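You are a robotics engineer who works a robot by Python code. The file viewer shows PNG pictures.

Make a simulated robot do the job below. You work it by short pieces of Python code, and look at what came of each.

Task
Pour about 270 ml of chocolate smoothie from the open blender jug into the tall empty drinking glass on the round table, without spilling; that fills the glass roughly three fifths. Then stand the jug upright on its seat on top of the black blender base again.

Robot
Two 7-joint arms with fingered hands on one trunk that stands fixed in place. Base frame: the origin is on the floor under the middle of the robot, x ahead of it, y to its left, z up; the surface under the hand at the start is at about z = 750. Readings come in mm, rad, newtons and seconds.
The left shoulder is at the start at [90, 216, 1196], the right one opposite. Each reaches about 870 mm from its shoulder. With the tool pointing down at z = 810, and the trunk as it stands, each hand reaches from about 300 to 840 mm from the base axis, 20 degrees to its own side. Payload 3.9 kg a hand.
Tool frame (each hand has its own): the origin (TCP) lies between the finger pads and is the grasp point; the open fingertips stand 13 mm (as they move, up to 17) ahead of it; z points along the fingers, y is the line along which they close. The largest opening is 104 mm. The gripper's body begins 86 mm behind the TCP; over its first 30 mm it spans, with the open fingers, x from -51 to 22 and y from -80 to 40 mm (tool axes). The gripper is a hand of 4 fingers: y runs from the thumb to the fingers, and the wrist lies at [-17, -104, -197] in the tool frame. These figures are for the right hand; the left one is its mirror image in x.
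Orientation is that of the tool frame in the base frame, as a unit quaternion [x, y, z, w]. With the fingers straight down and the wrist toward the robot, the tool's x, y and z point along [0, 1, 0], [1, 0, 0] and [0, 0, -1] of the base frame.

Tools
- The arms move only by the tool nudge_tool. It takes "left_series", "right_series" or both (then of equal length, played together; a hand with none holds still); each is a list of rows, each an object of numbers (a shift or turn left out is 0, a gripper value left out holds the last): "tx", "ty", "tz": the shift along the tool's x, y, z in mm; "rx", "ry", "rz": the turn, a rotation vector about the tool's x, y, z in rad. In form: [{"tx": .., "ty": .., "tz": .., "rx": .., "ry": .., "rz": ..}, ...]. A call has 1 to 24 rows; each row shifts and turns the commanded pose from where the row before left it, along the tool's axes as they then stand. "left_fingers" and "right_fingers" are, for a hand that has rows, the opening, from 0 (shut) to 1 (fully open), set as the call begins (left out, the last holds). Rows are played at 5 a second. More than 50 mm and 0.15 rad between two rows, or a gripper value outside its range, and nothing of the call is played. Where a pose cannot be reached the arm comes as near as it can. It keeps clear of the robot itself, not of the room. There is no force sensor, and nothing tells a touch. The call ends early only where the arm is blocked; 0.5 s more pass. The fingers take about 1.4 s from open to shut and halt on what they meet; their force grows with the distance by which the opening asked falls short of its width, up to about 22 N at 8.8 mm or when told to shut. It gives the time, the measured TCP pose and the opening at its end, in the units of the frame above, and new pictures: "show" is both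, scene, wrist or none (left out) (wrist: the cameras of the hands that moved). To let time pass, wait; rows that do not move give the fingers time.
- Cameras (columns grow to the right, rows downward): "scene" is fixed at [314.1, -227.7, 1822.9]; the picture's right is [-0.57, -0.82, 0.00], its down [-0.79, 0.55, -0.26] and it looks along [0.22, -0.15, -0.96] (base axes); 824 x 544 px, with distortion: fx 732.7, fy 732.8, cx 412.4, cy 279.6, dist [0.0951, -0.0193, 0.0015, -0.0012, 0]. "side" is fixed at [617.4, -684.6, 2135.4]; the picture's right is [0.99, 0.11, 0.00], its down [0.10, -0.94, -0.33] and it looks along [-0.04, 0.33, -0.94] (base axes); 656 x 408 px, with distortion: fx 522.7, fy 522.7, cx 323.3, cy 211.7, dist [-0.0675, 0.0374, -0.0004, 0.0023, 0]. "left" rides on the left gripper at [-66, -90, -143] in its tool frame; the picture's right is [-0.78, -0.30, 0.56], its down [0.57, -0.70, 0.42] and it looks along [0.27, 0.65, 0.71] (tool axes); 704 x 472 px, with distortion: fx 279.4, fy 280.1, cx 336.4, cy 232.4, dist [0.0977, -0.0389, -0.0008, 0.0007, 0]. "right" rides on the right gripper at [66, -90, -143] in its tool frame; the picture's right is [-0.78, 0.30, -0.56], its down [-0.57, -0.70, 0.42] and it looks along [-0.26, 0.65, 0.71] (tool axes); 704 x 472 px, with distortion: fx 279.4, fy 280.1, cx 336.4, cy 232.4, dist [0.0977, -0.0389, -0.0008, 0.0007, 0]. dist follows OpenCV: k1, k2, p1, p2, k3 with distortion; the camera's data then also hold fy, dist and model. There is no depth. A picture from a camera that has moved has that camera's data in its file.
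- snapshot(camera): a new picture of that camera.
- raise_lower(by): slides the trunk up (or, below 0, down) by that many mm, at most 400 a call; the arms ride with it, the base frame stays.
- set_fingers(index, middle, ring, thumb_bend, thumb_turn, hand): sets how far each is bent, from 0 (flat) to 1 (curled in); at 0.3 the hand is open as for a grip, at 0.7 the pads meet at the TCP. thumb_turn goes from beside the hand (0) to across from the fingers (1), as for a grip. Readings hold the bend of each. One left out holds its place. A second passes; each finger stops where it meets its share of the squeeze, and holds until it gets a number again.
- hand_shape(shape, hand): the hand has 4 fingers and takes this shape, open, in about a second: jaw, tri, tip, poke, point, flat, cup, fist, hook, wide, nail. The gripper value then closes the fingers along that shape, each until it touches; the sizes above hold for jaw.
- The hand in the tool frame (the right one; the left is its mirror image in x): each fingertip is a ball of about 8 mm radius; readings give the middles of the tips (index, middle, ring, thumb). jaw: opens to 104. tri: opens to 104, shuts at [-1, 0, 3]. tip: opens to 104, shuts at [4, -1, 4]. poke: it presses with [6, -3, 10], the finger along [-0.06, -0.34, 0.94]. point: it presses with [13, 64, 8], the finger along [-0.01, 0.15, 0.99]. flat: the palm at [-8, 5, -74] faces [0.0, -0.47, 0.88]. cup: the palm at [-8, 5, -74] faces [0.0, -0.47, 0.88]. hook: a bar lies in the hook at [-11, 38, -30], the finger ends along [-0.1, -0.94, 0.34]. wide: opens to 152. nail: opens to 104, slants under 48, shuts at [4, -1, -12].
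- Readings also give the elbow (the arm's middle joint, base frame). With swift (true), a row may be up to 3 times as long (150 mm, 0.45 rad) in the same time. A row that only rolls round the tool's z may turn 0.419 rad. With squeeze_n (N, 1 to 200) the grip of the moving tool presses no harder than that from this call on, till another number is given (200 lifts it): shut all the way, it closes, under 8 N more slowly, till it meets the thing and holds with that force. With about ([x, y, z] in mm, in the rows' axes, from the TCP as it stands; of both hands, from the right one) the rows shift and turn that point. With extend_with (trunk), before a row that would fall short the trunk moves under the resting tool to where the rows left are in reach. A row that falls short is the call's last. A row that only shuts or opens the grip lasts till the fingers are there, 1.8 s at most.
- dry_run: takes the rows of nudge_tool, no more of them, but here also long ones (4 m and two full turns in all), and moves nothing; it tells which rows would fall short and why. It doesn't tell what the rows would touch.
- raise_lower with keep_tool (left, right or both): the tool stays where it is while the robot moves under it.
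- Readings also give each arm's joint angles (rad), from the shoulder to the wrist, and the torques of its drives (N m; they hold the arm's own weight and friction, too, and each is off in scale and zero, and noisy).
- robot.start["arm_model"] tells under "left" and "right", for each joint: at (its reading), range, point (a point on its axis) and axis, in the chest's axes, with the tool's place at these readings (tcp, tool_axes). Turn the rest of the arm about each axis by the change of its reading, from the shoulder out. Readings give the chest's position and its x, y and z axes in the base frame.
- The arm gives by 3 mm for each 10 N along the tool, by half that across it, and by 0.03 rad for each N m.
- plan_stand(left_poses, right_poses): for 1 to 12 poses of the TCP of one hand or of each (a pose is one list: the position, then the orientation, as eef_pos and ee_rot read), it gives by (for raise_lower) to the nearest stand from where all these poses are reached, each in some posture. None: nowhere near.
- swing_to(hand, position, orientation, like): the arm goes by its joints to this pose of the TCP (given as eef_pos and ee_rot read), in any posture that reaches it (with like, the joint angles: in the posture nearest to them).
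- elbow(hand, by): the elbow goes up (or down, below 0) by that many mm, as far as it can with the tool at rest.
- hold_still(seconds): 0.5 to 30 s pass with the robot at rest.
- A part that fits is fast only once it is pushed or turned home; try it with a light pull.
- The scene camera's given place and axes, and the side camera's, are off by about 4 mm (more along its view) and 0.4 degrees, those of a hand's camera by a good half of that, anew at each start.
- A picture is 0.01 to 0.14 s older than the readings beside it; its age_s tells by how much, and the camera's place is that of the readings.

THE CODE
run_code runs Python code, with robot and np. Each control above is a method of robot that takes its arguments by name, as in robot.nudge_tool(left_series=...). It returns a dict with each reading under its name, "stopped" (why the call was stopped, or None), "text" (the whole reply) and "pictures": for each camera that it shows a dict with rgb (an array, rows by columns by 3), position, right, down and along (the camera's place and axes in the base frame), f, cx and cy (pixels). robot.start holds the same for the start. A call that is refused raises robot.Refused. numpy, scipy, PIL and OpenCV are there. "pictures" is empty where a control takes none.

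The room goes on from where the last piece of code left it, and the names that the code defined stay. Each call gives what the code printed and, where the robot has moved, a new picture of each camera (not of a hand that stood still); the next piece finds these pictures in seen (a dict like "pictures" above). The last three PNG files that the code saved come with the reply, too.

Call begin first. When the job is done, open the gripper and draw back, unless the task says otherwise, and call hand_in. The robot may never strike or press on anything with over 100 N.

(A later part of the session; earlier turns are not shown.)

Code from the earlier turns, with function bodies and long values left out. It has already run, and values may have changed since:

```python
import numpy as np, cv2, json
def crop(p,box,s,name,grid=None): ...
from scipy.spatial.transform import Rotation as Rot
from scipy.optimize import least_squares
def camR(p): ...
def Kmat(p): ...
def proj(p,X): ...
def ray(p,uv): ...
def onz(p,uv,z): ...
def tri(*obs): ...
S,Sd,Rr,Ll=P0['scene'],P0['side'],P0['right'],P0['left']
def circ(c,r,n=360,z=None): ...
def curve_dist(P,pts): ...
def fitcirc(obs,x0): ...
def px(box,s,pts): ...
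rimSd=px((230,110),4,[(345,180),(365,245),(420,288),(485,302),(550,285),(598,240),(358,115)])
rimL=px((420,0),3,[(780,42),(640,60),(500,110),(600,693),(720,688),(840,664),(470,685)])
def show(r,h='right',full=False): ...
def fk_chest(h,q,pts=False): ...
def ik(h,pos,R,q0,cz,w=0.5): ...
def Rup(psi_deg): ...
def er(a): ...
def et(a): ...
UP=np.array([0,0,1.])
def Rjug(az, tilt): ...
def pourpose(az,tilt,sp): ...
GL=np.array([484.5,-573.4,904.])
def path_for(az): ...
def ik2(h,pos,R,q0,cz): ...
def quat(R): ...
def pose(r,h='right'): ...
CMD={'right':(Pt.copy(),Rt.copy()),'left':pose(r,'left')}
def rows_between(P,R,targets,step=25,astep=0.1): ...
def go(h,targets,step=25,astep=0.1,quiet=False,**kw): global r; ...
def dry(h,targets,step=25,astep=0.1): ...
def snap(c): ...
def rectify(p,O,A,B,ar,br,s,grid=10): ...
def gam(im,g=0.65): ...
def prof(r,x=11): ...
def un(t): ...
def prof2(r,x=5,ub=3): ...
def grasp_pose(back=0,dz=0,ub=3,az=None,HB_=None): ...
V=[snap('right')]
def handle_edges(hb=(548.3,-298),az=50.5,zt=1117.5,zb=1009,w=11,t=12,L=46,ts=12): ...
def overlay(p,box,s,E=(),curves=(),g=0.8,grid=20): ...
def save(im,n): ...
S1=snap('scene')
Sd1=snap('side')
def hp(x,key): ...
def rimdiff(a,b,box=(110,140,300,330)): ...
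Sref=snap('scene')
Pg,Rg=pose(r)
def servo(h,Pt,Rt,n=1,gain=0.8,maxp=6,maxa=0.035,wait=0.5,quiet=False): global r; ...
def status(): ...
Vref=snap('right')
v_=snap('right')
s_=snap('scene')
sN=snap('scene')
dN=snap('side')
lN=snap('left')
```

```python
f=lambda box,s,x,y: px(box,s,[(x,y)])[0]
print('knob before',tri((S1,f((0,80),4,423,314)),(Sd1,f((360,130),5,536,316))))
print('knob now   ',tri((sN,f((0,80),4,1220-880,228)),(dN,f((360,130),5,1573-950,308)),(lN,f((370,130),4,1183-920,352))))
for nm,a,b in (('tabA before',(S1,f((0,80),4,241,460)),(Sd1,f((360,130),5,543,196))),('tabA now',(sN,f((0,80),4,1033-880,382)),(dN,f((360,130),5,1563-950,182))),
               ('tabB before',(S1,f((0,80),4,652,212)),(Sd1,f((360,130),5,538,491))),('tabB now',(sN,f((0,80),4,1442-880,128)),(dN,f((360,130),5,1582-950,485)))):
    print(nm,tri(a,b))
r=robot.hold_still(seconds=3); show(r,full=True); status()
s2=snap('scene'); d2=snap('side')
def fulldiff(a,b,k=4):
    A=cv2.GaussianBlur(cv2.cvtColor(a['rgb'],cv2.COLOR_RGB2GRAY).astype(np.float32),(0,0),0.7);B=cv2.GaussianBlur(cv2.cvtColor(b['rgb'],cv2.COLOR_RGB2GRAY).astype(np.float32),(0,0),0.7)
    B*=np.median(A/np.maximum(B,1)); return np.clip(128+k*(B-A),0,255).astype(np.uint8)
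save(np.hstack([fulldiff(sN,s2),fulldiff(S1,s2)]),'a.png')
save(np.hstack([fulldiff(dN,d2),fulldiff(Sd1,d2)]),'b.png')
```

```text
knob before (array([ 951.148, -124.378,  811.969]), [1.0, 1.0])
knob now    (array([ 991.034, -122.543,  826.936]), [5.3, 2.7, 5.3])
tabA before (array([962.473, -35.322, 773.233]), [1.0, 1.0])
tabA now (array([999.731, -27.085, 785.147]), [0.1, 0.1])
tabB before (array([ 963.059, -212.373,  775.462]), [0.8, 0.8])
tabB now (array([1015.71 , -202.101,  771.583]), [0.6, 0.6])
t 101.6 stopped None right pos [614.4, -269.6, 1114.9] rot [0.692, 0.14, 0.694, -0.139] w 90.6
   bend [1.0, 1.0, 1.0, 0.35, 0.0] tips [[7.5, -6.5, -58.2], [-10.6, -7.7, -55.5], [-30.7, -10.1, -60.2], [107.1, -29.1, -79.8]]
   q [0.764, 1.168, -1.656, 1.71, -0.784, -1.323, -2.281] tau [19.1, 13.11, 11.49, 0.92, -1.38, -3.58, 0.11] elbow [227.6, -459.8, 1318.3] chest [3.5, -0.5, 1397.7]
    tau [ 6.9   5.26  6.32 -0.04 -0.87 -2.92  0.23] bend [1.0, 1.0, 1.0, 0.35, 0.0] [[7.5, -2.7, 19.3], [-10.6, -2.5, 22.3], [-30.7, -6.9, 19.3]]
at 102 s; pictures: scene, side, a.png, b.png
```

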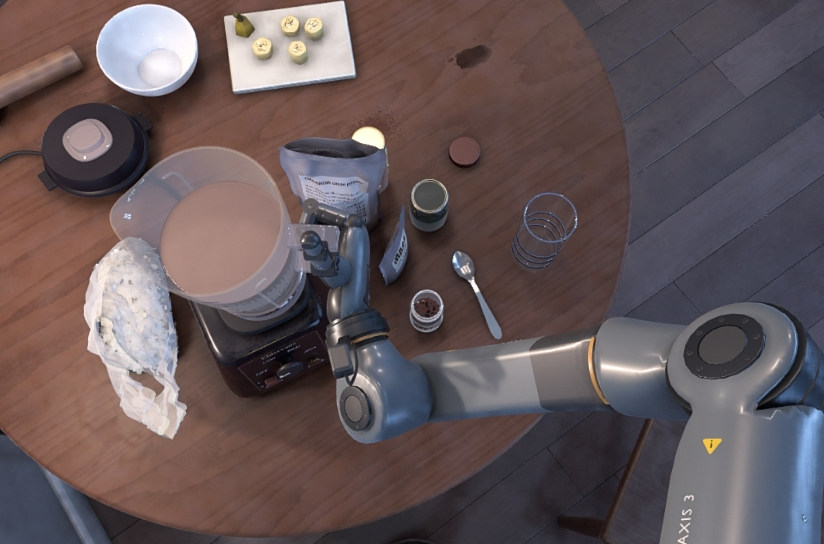

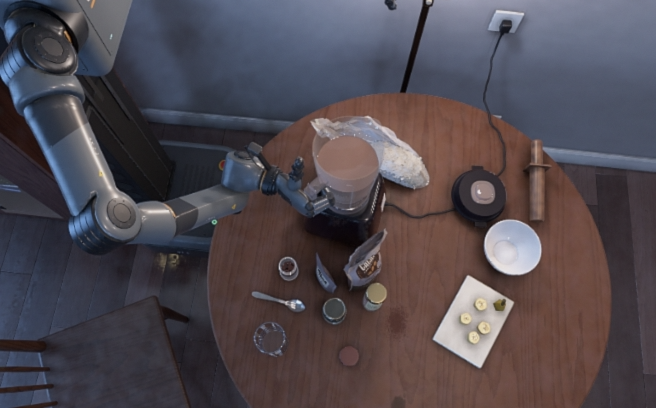

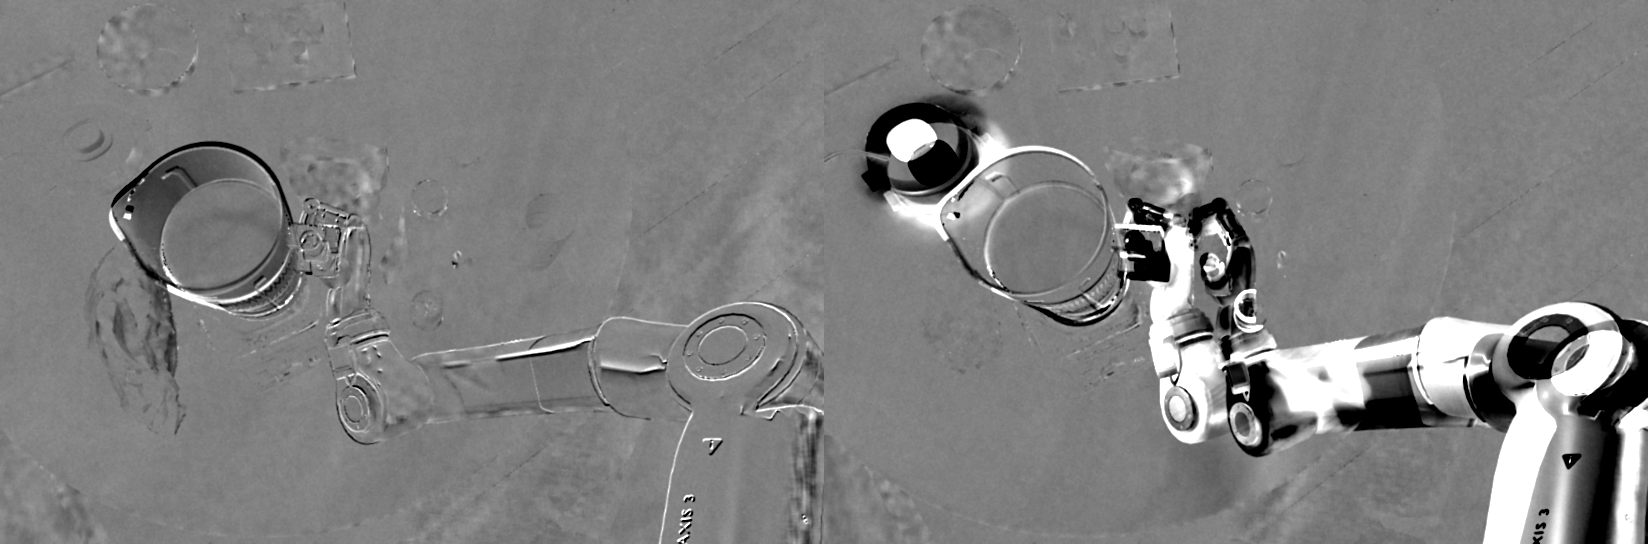

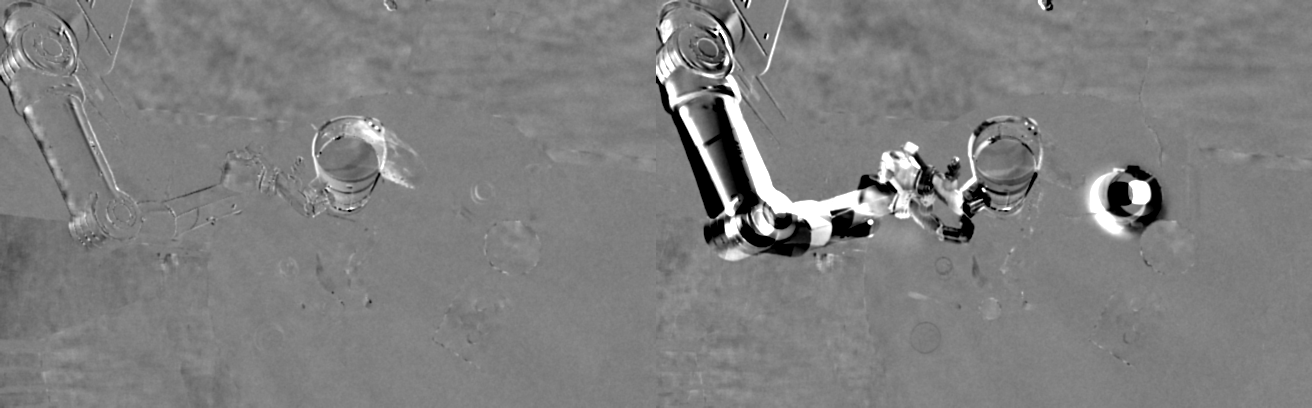

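```python
va=snap('right'); r=robot.hold_still(seconds=3); vb=snap('right'); s3=snap('scene'); status()
r=robot.hold_still(seconds=3); vc=snap('right'); s4=snap('scene'); status(); show(r)
save(np.vstack([np.hstack([fulldiff(v_,va),fulldiff(va,vb)]),np.hstack([fulldiff(vb,vc),cv2.cvtColor(vc['rgb'],cv2.COLOR_RGB2GRAY)])]),'a.png')
save(cv2.resize(np.hstack([fulldiff(s2,s3)[100:400,80:400],fulldiff(s3,s4)[100:400,80:400]]),None,fx=2,fy=2),'b.png')
```

```text
tau [ 6.84  5.23  6.28 -0.07 -0.89 -2.93  0.25] bend [1.0, 1.0, 1.0, 0.35, 0.0] [[7.5, -2.7, 19.3], [-10.6, -2.5, 22.3], [-30.7, -6.9, 19.3]]
    tau [ 6.94  5.26  6.35 -0.07 -0.88 -2.92  0.24] bend [1.0, 1.0, 1.0, 0.35, 0.0] [[7.5, -2.7, 19.3], [-10.6, -2.5, 22.3], [-30.7, -6.9, 19.3]]
t 107.6 stopped None right pos [614.4, -269.5, 1115.0] rot [0.692, 0.14, 0.694, -0.139] w 90.6
   bend [1.0, 1.0, 1.0, 0.35, 0.0] tips [[7.5, -6.5, -58.2], [-10.6, -7.7, -55.5], [-30.7, -10.1, -60.2], [107.1, -29.1, -79.8]]
at 108 s; pictures: scene, side, a.png, b.png
```

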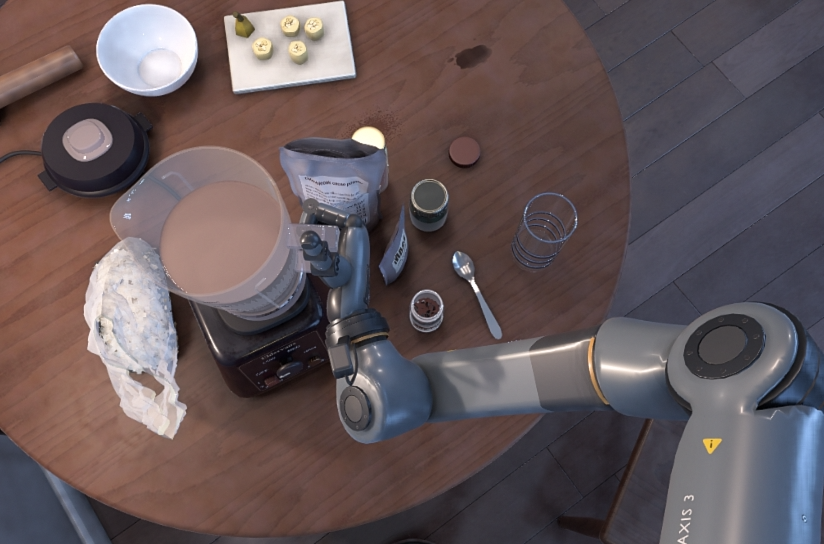

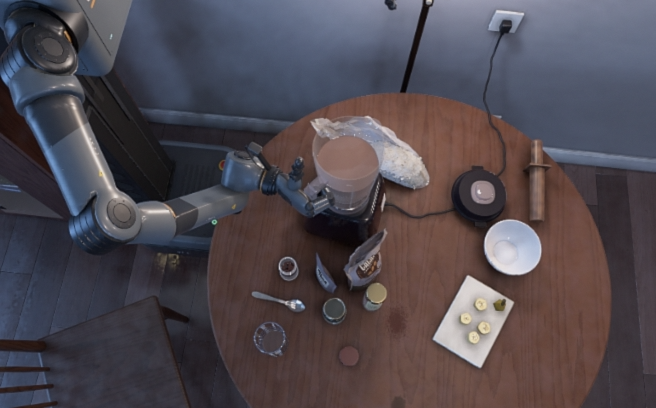

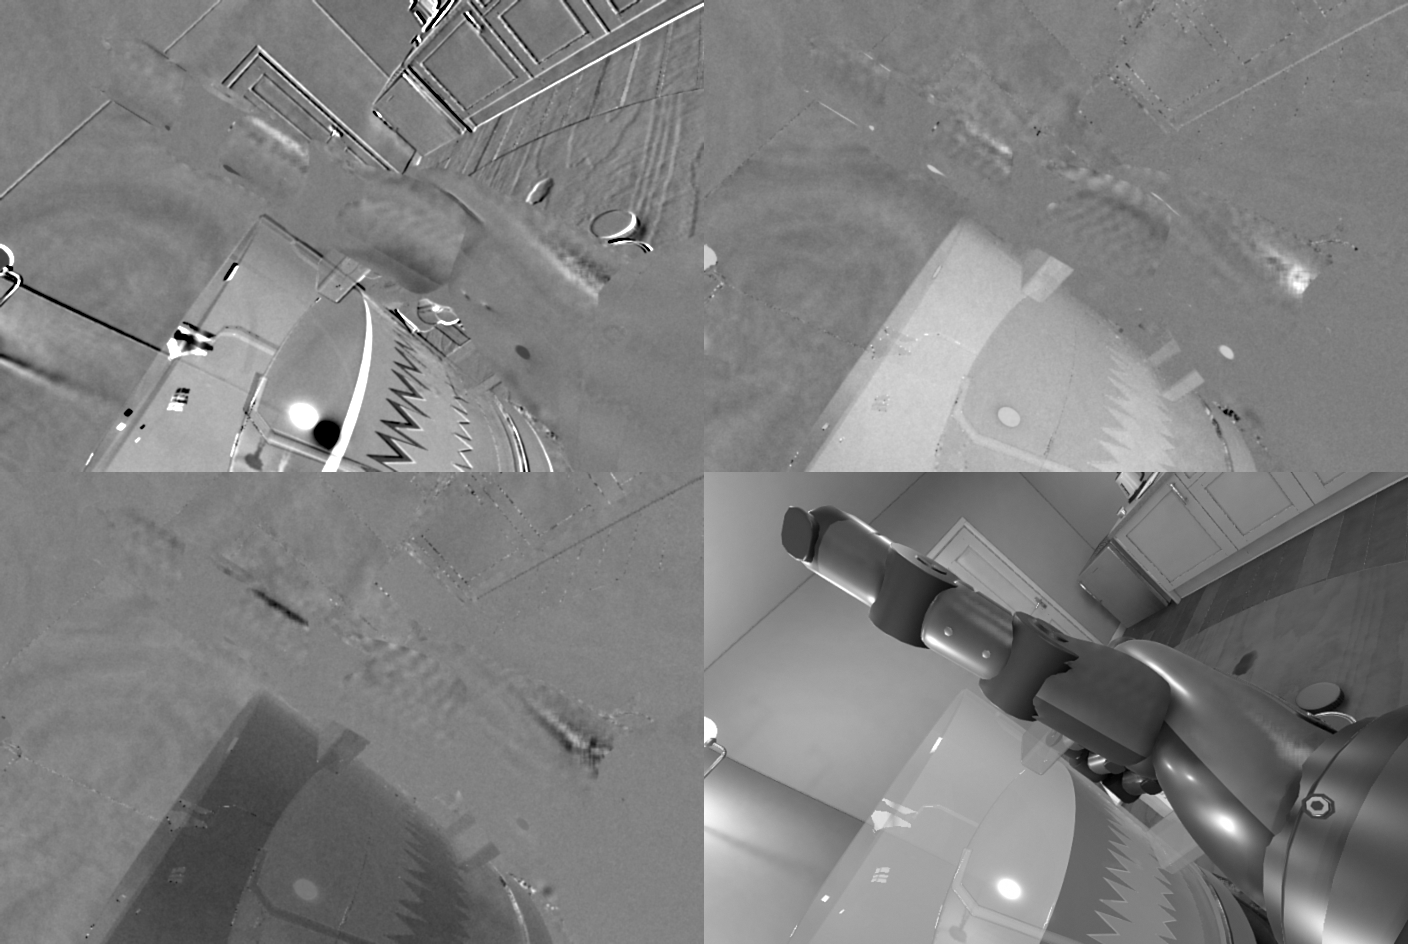

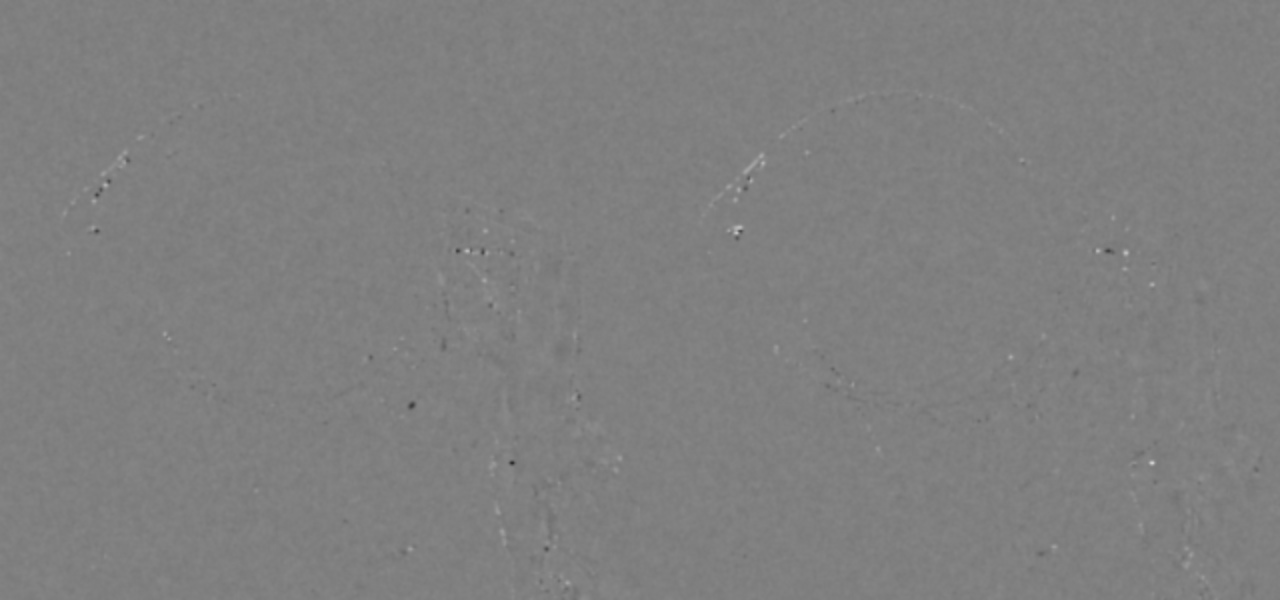

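```python
P,R=CMD['right']; go('right',[(P+25*UP,R)],step=3)
r=robot.hold_still(seconds=2); show(r,full=True); status()
A1={c:snap(c) for c in ('scene','side','left','right')}; PA1=pose(r)
footR=px((80,60),8,[(242,250),(262,345),(340,440),(450,520),(600,585),(740,608),(810,606)])
footS=px((100,130),4,[(500,745),(560,775),(640,787),(720,762),(785,700),(810,630)])
footL=px((420,0),3,[(340,845),(400,895),(480,925),(560,935),(640,922)])
footSd=px((230,110),4,[(420,405),(470,418),(520,405)])
print('foot',fitcirc([(Rr,footR),(S,footS),(Ll,footL),(Sd,footSd)],[623,-208,945,55]))
rimAll=px((100,130),4,[(450,84),(560,104),(660,170),(725,280),(732,370),(700,480),(620,575),(500,640),(400,655),(330,105),(250,148),(170,215),(110,265),(75,305),(65,345),(75,385),(110,445),(160,520),(215,585),(280,630)])
J0=np.array([623.,-208,1159]); RJ0=Rjug(50.6,0)
for uv in rimAll:
    X=RJ0.T@(onz(S,uv,1159)-J0); print(X[:2].round(1),round(np.hypot(*X[:2]),1),round(np.degrees(np.arctan2(X[1],X[0]))))
```

```text
right t 109.8 pos [ 613.1 -275.  1141.6] err [ 2.838 -2.626 -3.28 ] rot err deg [-1.241 -0.483 -0.053] q [0.791, 1.246, -1.639, 1.805, -0.756, -1.307, -2.354] cz 1399.1
t 111.8 stopped None right pos [613.6, -273.1, 1142.5] rot [0.7, 0.152, 0.686, -0.128] w 91.3
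   bend [0.98, 1.0, 1.0, 0.35, 0.0] tips [[6.9, -8.9, -53.0], [-10.2, -8.2, -56.5], [-29.8, -11.1, -64.0], [107.1, -29.1, -79.8]]
   q [0.791, 1.246, -1.639, 1.806, -0.754, -1.306, -2.358] tau [23.05, 10.01, 14.95, 3.0, -2.31, -3.2, 1.25] elbow [221.9, -468.0, 1341.4] chest [4.0, -2.0, 1399.1]
    tau [10.85  2.16  9.78  2.04 -1.8  -2.54  1.37] bend [0.98, 1.0, 1.0, 0.35, 0.0] [[6.9, -2.4, 25.1], [-10.2, -3.4, 21.6], [-29.8, -9.5, 16.4]]
foot (array([ 623.301, -208.997,  929.657,   55.978]), array([-0.4, -0.2, -0.5, -0.3,  0.3,  0.7,  1.3,  2.8,  1.2,  1.3,  0.9,  0. , -1.1, -0.9, -1.3, -1.6, -0.8,  0.1, -0.6, -0.7, -0.1]))
[  7.6 -70.7] 71.2 -84
[-19.5 -67.7] 70.5 -106
[-45.8 -52.5] 69.6 -131
[-64.9 -25.4] 69.6 -159
[-69.3  -2.7] 69.3 -178
[-65.1  25.3] 69.9 159
[-49.5  49.9] 70.3 135
[-24.1  67.6] 71.8 110
[-1.8 72.9] 72.9 91
[ 35.5 -62.8] 72.1 -61
[ 52.7 -50. ] 72.6 -43
[ 68.6 -31.2] 75.4 -24
[ 80.4 -17.3] 82.3 -12
[86.7 -6.6] 87.0 -4
[87.3  3.6] 87.3 2
[83.2 13.3] 84.3 9
[72.6 27.4] 77.6 21
[58.  44.7] 73.3 38
[42.9 59.4] 73.2 54
[26.4 69. ] 73.9 69
at 112 s; pictures: scene, right, side
```

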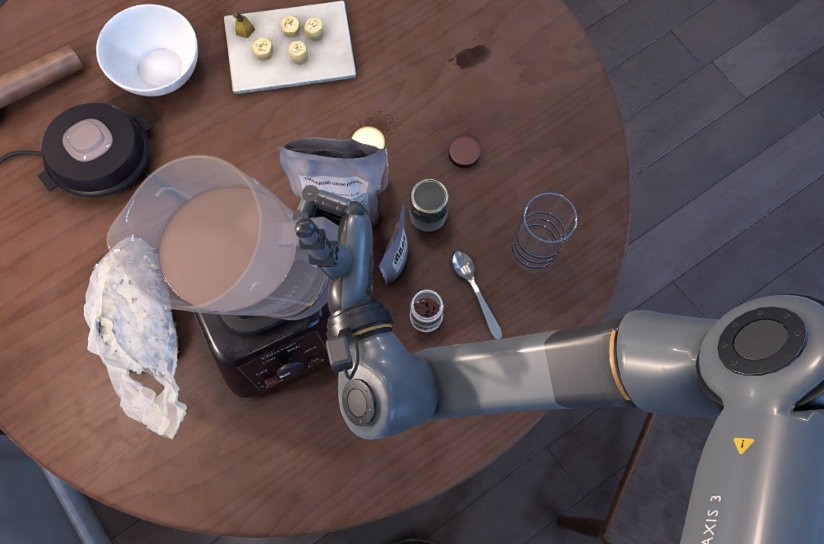

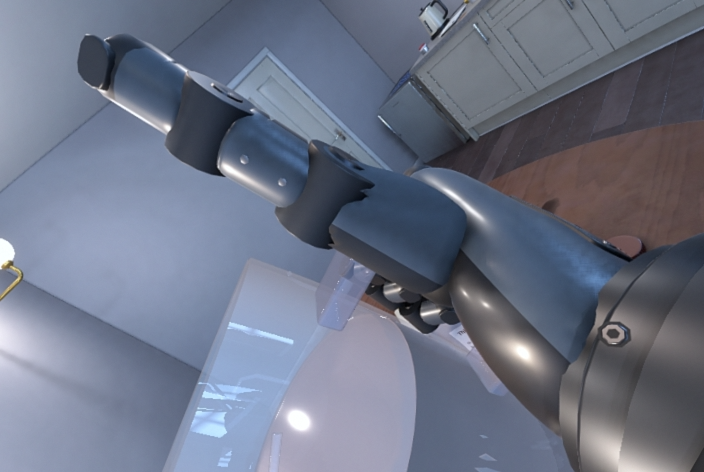

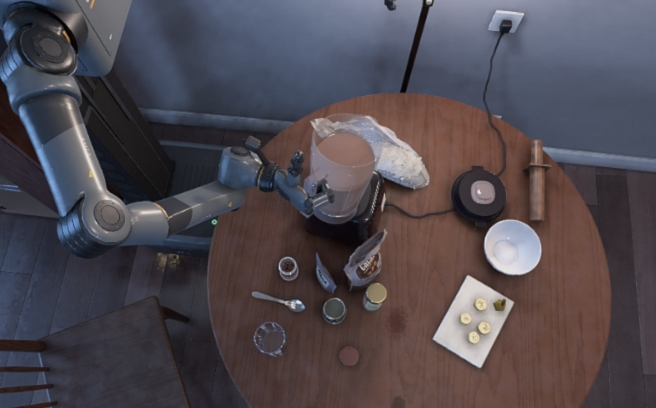

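```python
save(gam(crop(A1['scene'],(90,140,400,370),4,'a.png',20),0.8),'a.png')
save(gam(crop(A1['right'],(160,230,580,472),3,'b.png',20),0.8),'b.png')
save(np.hstack([gam(crop(A1['side'],(280,100,400,250),6,'c.png',10),0.7),gam(crop(A1['left'],(479,170,704,395),4,'c.png',20),0.7)]),'c.png')
```

```text
at 112 s; pictures: a.png, b.png, c.png
```

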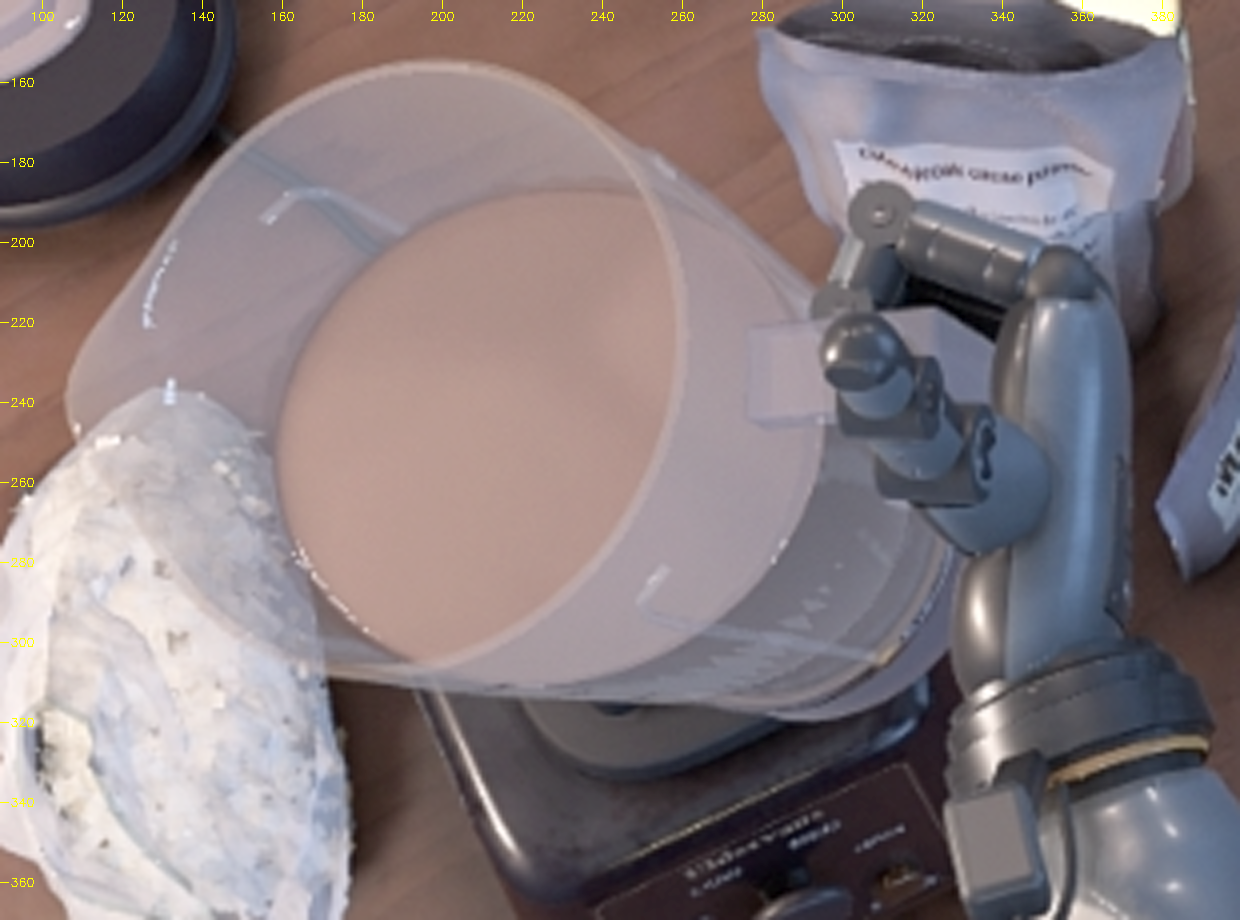

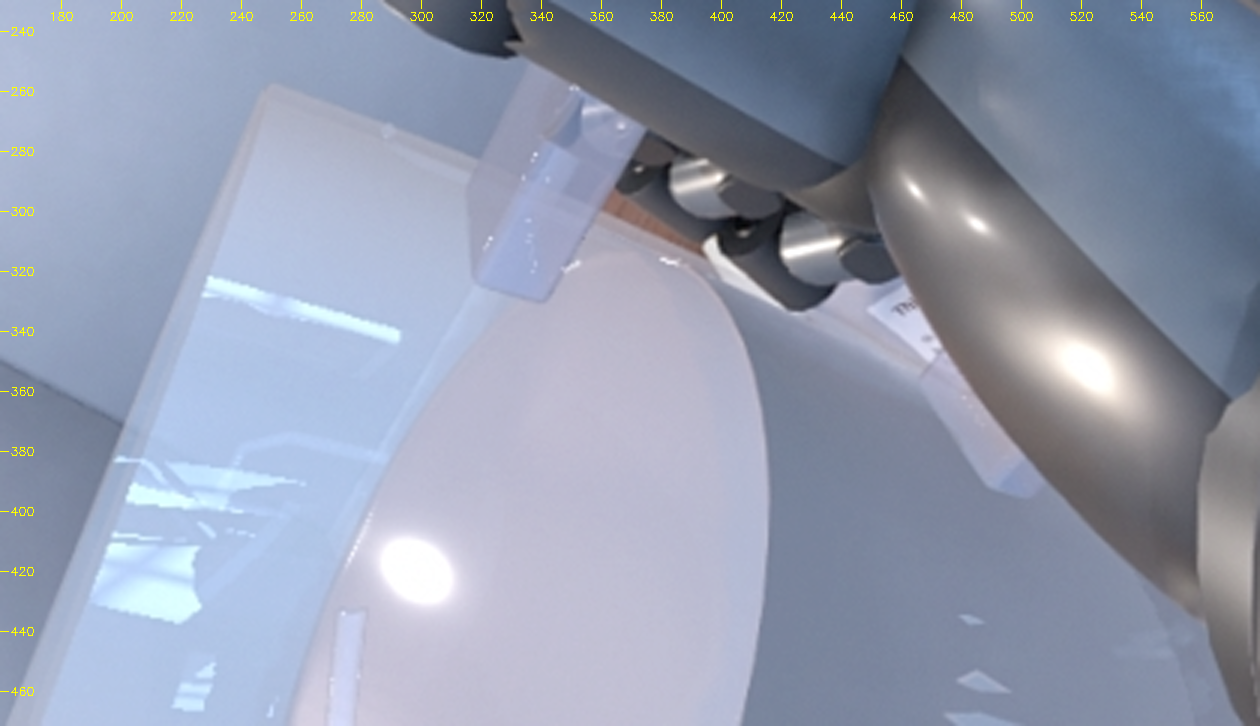

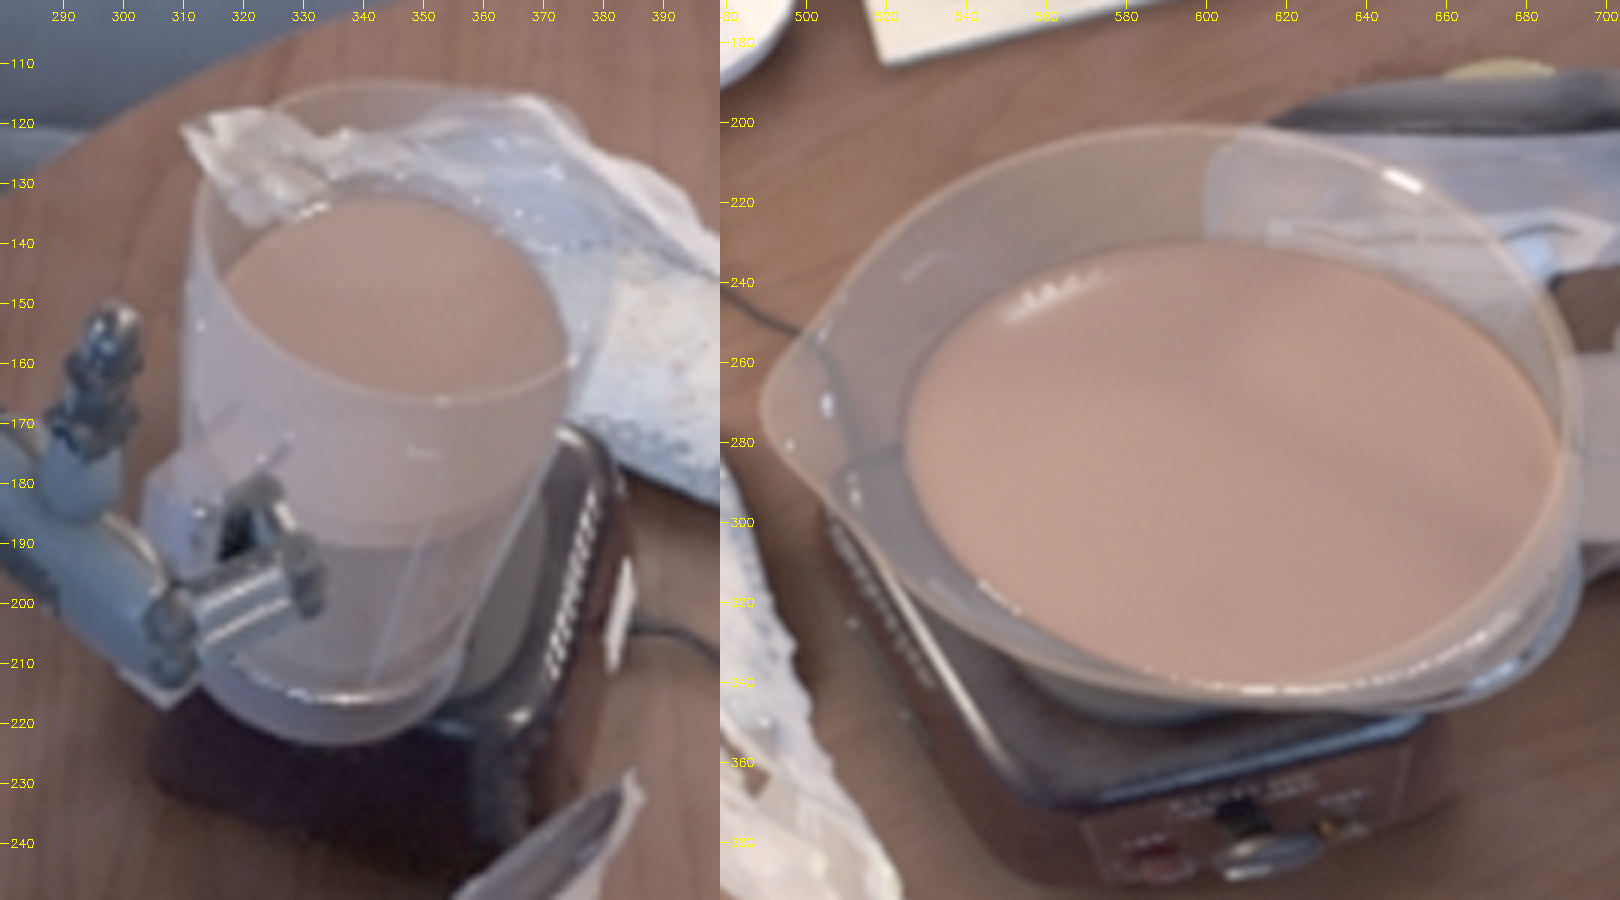

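```python
th=np.linspace(-180,180,360,endpoint=False)
from scipy.interpolate import PchipInterpolator
rr=PchipInterpolator([0,4,9,12,21,24,32,40,180],[85.5,85,82.5,80.5,75.3,73.9,71.9,71.3,71.3])(np.abs(th))
RIM=np.c_[rr*np.cos(np.radians(th)),rr*np.sin(np.radians(th)),0*th]
FOOT=circ([0,0,-229],56)
hb_=np.array([-116.5,0]); 
HK={'TL':[-116.5,11.2,-43],'TR':[-116.5,-11.2,-43],'BL':[-116.5,11.2,-156.5],'BR':[-116.5,-11.2,-156.5],
    'WTL':[-67.5,11.2,-43],'WTR':[-67.5,-11.2,-43],'WUL':[-67.5,11.2,-54],'LBL':[-58,11.2,-156.5],'LUL':[-58,11.2,-145.5]}
def jpose(x): return np.array(x[:3]),Rot.from_euler('ZYX',x[3:6],degrees=True).as_matrix()
def jpts(x,M): P,R=jpose(x); return P+np.atleast_2d(M)@R.T
def fitjug(cur,pts,x0,verbose=True):
    def f(x):
        o=[curve_dist(proj(p,jpts(x,M)),q) for p,M,q in cur]
        o+=[proj(p,jpts(x,HK[k]))[0]-np.array(uv) for p,k,uv in pts]
        return np.concatenate(o)
    s=least_squares(f,x0,loss='soft_l1',f_scale=1.5)
    if verbose: print('jug',s.x.round(1),'rms',np.sqrt((s.fun**2).mean()).round(2))
    return s.x
cur0=[(S,RIM,rimAll),(Sd,RIM,rimSd),(Ll,RIM,rimL+px((420,0),3,[(86,450),(110,495),(160,545)])),(Rr,FOOT,footR),(S,FOOT,footS),(Ll,FOOT,footL),(Sd,FOOT,footSd)]
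pts0=[(Rr,k,px((150,10),7,[uv])[0]) for k,uv in (('TL',(358,350)),('TR',(512,382)),('BL',(228,880)),('BR',(360,888)))]+[(V[3],k,px((170,250),3,[uv])[0]) for k,uv in (('TR',(340,66)),('TL',(320,135)),('WTL',(163,312)),('WUL',(215,342)),('LBL',(598,586)))]
XJ0=fitjug(cur0,pts0,[623,-208,1159,50.6,0,0])
cur1=[(A1['scene'],RIM,px((90,140),4,[(440,65),(330,90),(230,155),(150,260),(85,335),(68,390),(80,440),(560,100),(650,190),(683,320),(660,440),(590,560),(490,645),(420,667),(260,650)])),
      (A1['scene'],FOOT,px((90,140),4,[(780,718),(850,717),(910,690),(945,650)])),
      (A1['side'],RIM,px((280,100),6,[(380,80),(300,97),(215,170),(205,240),(240,320),(330,380),(440,402),(540,380),(590,345)])),
      (A1['side'],FOOT,px((280,100),6,[(240,715),(330,745),(400,730),(445,695)])),
      (A1['left'],RIM,px((479,170),4,[(1190-720,127),(1000-720,160),(880-720,235),(800-720,335),(763-720,405),(790-720,465),(900-720,590),(1050-720,675),(1400-720,178),(1520-720,290),(1572-720,430),(1530-720,570)])),
      (A1['right'],RIM,px((160,230),3,[(262,95),(190,270),(110,470),(30,660)]))]
pts1=[(A1['right'],'WTL',px((160,230),3,[(474,282)])[0]),(A1['right'],'WUL',px((160,230),3,[(543,302)])[0]),(A1['right'],'LBL',px((160,230),3,[(1028,497)])[0]),(A1['scene'],'TR',px((90,140),4,[(938,308)])[0])]
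XJ1=fitjug(cur1,pts1,[630,-195,1180,58,15,0])
def inhand(x,PR):
    P,R=PR
    for zz in (-43,-60,-85,-105,-125,-156):
        c=jpts(x,[[-116.5,11.2,zz],[-116.5,-11.2,zz],[-102.5,-11.2,zz],[-102.5,11.2,zz]])
        print(zz,un((c-P)@R).round(1).tolist())
inhand(XJ1,PA1)
print('foot lowest',jpts(XJ1,FOOT)[:,2].min(), 'foot centre',jpts(XJ1,[0,0,-229]))
```

```text
jug [ 623.4 -207.6 1158.8   52.3    0.2   -0.2] rms 1.35
jug [ 614.4 -189.1 1179.8   58.6   15.2   -4.5] rms 2.59
-43 [[24.1, -12.7, 8.6], [25.6, 9.4, 12.0], [22.5, 7.5, 25.6], [21.0, -14.6, 22.1]]
-60 [[7.6, -11.0, 5.0], [9.1, 11.1, 8.4], [6.0, 9.2, 21.9], [4.5, -12.9, 18.5]]
-85 [[-16.7, -8.5, -0.3], [-15.2, 13.6, 3.1], [-18.3, 11.7, 16.6], [-19.8, -10.4, 13.2]]
-105 [[-36.1, -6.5, -4.6], [-34.6, 15.6, -1.2], [-37.8, 13.7, 12.3], [-39.3, -8.4, 8.9]]
-125 [[-55.6, -4.5, -8.9], [-54.0, 17.6, -5.4], [-57.2, 15.7, 8.1], [-58.7, -6.4, 4.6]]
-156 [[-85.7, -1.4, -15.5], [-84.2, 20.7, -12.0], [-87.3, 18.8, 1.5], [-88.8, -3.3, -2.0]]
foot lowest 944.2085414828925 foot centre [[ 598.468 -249.611  959.52 ]]
at 112 s; pictures: none, as the robot has not moved
```

```python
va=snap('right'); r=robot.hold_still(seconds=4); vb=snap('right'); status()
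P,R=CMD['right']; go('right',[(P+36*UP,R)],step=3)
r=robot.hold_still(seconds=2); status(); vc=snap('right')
save(np.hstack([fulldiff(va,vb),fulldiff(vb,vc)]),'a.png')
PJ,RJ=jpose(XJ1); Ph,Rh=PA1
JH=(Rh.T@(PJ-Ph),Rh.T@RJ)   # jug in hand
SP=np.array([85.5,0,0])
def hand_for(az,tilt,sp,roll=0):
    Rj=Rot.from_euler('ZYX',[az,tilt,roll],degrees=True).as_matrix(); Pj=np.array(sp)-Rj@SP
    Rh=Rj@JH[1].T; return Pj-Rh@JH[0],Rh
def jug_now(r):
    P,R=pose(r); Rj=R@JH[1]; Pj=P+R@JH[0]
    return np.r_[Pj,Rot.from_matrix(Rj).as_euler('ZYX',degrees=True)]
x=jug_now(r); sp0=jpts(x,SP)[0]; print(x,sp0)
for cz in (1399,1330):
  for az in (58,45,30,15,0):
    q=np.array(r['right_joint angles']); es=[];ms=[]
    sp2=GL-12*er(az)+[0,0,280]
    L=[hand_for(x[3]+(az-x[3])*s,15,sp0+(sp2-sp0)*s) for s in np.linspace(0,1,7)]
    L+=[hand_for(az,t,GL-12*er(az)+[0,0,h]) for t,h in ((20,200),(25,130),(32,70),(40,30),(50,20),(60,15))]
    for P,R in L:
        q,e,m=ik2('right',P,R,q,cz); es.append(e);ms.append(m)
    pts=fk_chest('right',q,True)[2]+[0,0,cz]
    print(cz,az,'err',round(max(es),1),'marg',round(min(ms),2),q,'elbow',pts[3].round(),'wrist',pts[5].round(),'tcp',P.round())
```

```text
tau [11.02  1.84  9.76  1.96 -1.8  -2.52  1.34] bend [0.98, 1.0, 1.0, 0.35, 0.0] [[6.9, -2.4, 25.1], [-10.2, -3.4, 21.6], [-29.8, -9.5, 16.4]]
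right t 119.4 pos [ 609.9 -271.5 1182. ] err [-0.362  0.874  1.12 ] rot err deg [-0.001  0.345 -0.004] q [0.817, 1.339, -1.602, 1.943, -0.696, -1.29, -2.412] cz 1399.1
    tau [12.21  2.39 11.64  2.51 -2.54 -2.68  1.57] bend [0.97, 1.0, 0.99, 0.35, 0.0] [[6.4, -2.5, 27.6], [-11.0, -1.9, 23.1], [-30.0, -5.6, 18.4]]
[ 611.418 -188.493 1221.025   58.911   14.273   -3.342] [ 654.205 -117.534 1199.946]
1399 58 err 0.0 marg 0.34 [ 0.408  1.531 -1.682  0.968 -1.363 -0.845 -1.859] elbow [ 124. -508. 1368.] wrist [ 239. -658. 1083.] tcp [ 446. -708. 1016.]
1399 45 err 0.0 marg 0.5 [ 0.407  1.629 -1.75   1.29  -0.929 -0.931 -2.204] elbow [ 112. -511. 1394.] wrist [ 226. -601. 1083.] tcp [ 416. -696. 1016.]
1399 30 err 0.0 marg 0.44 [ 0.432  1.671 -1.792  1.586 -0.536 -1.131 -2.476] elbow [ 108. -511. 1406.] wrist [ 228. -533. 1083.] tcp [ 387. -674. 1016.]
1399 15 err 0.0 marg 0.36 [ 0.473  1.645 -1.794  1.797 -0.214 -1.385 -2.619] elbow [ 116. -511. 1401.] wrist [ 247. -468. 1083.] tcp [ 364. -646. 1016.]
1399 0 err 0.0 marg 0.25 [ 0.537  1.561 -1.767  1.917  0.094 -1.65  -2.655] elbow [ 135. -507. 1383.] wrist [ 283. -410. 1083.] tcp [ 349. -612. 1016.]
1330 58 err 0.0 marg 0.37 [ 0.468  1.755 -1.665  1.192 -1.395 -0.784 -1.876] elbow [ 105. -510. 1361.] wrist [ 239. -658. 1083.] tcp [ 446. -708. 1016.]
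1330 45 err 0.0 marg 0.33 [ 0.474  1.847 -1.745  1.489 -0.952 -0.868 -2.236] elbow [  91. -508. 1385.] wrist [ 226. -601. 1083.] tcp [ 416. -696. 1016.]
1330 30 err 0.0 marg 0.27 [ 0.483  1.891 -1.775  1.782 -0.543 -1.076 -2.535] elbow [  85. -506. 1396.] wrist [ 228. -533. 1083.] tcp [ 387. -674. 1016.]
1330 15 err 0.0 marg 0.19 [ 0.526  1.864 -1.777  1.997 -0.215 -1.354 -2.695] elbow [  91. -507. 1389.] wrist [ 247. -468. 1083.] tcp [ 364. -646. 1016.]
1330 0 err 0.0 marg 0.08 [ 0.636  1.769 -1.791  2.121  0.099 -1.655 -2.731] elbow [ 111. -509. 1370.] wrist [ 283. -410. 1083.] tcp [ 349. -612. 1016.]
at 121 s; pictures: scene, right, side, a.png
```

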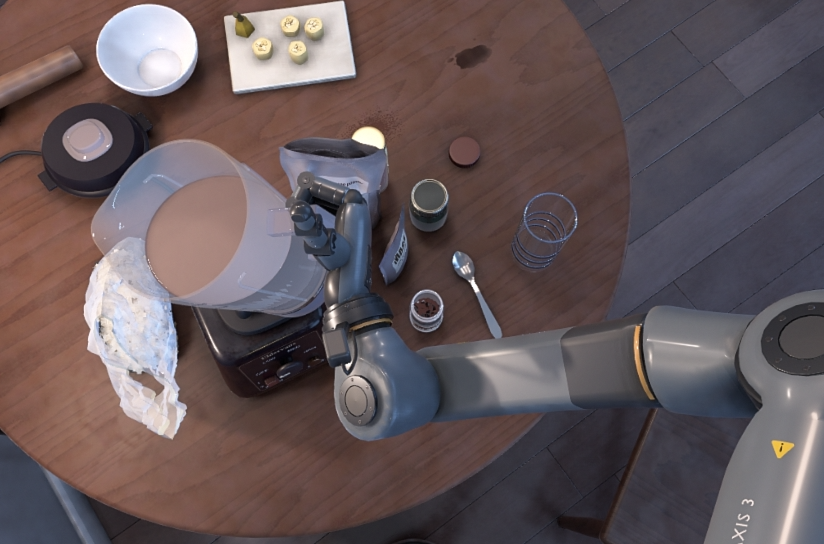

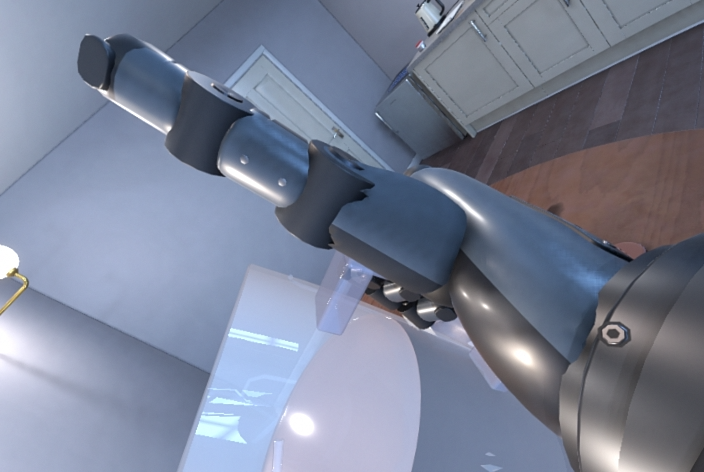

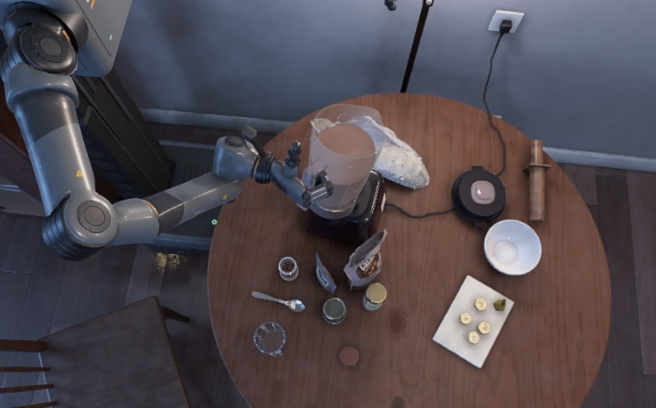

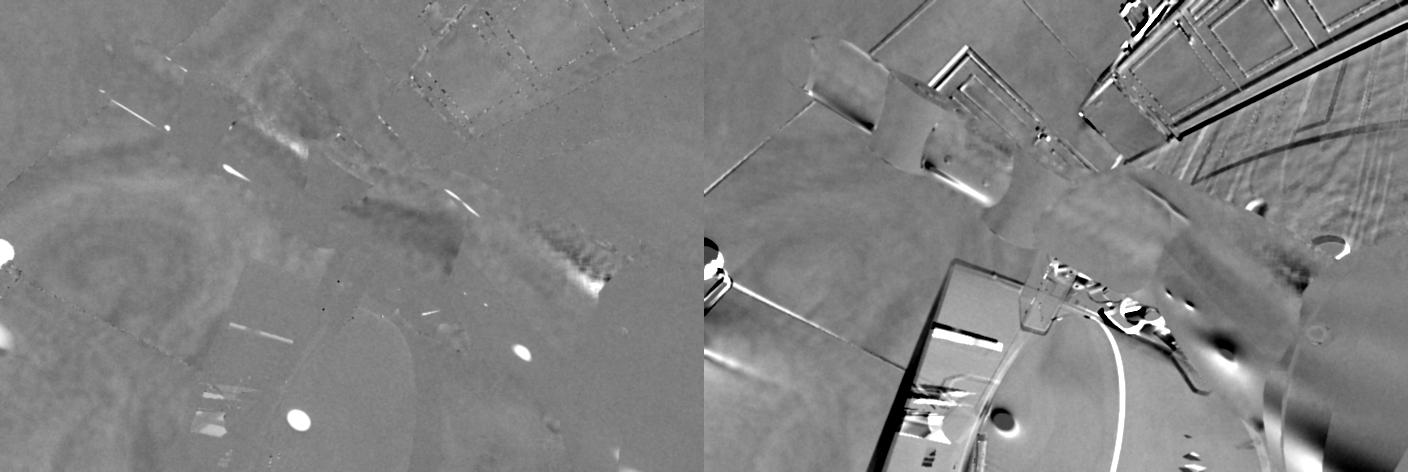

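```python
def ease(h,P1,R1,n=24,quiet=False,about=None):
    P0_,R0_=CMD[h]; rv=Rot.from_matrix(R1@R0_.T).as_rotvec(); T=[]
    a=np.zeros(3) if about is None else np.array(about)
    A0=P0_+R0_@a; A1_=P1+R1@a
    for i in range(1,n+1):
        s=0.5-0.5*np.cos(np.pi*i/n); R=Rot.from_rotvec(rv*s).as_matrix()@R0_
        T.append((A0+(A1_-A0)*s-R@a,R))
    return go(h,T,step=49,astep=0.149,quiet=quiet)
x=jug_now(r); sp0=jpts(x,SP)[0]; AZP=40
sp2=GL-40*er(AZP)+[0,0,295]
W=[hand_for(x[3]+(AZP-x[3])*s,x[4],sp0+(sp2-sp0)*s,roll=x[5]) for s in (1/3,2/3,1)]
dry('right',W,step=49)
va=snap('right')
ease('right',*W[0]); r=robot.hold_still(seconds=1); status(); vb=snap('right')
ease('right',*W[1]); r=robot.hold_still(seconds=1); status(); vc=snap('right')
save(np.hstack([gam(crop(v,(160,230,560,472),1.5,'a.png',40),0.8) for v in (va,vb,vc)]),'a.png')
```

```text
12 every row is in reach
right fingertips at the last pose, as now bent (base frame): [[311.0, -724.0, 1190.0], [306.0, -728.0, 1172.0], [301.0, -726.0, 1153.0], [283.0, -707.0, 1291.0]]
right t 127.2 pos [ 527.4 -426.4 1182.8] err [ 0.533 -0.026  1.415] rot err deg [-0.036  0.296 -0.2  ] q [0.689, 1.737, -1.686, 2.011, -0.857, -1.237, -2.082] cz 1397.8
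    tau [ 6.39  6.75  8.99  0.11 -0.85 -3.74  1.55] bend [0.97, 1.0, 1.0, 0.35, 0.0] [[6.6, -3.4, 27.7], [-11.1, -2.3, 23.0], [-29.9, -7.6, 17.9]]
right t 133.5 pos [ 444.7 -579.9 1182.4] err [ 0.534 -0.546  1.331] rot err deg [0.157 0.295 0.312] q [0.536, 1.953, -1.738, 1.833, -1.018, -1.182, -1.663] cz 1398.3
    tau [ 1.14 12.25  6.45 -4.35  1.43 -4.37  1.53] bend [0.96, 1.0, 1.0, 0.35, 0.0] [[7.5, -1.9, 28.0], [-11.1, -2.3, 23.0], [-29.9, -7.6, 17.9]]
at 135 s; pictures: scene, right, side, a.png
```

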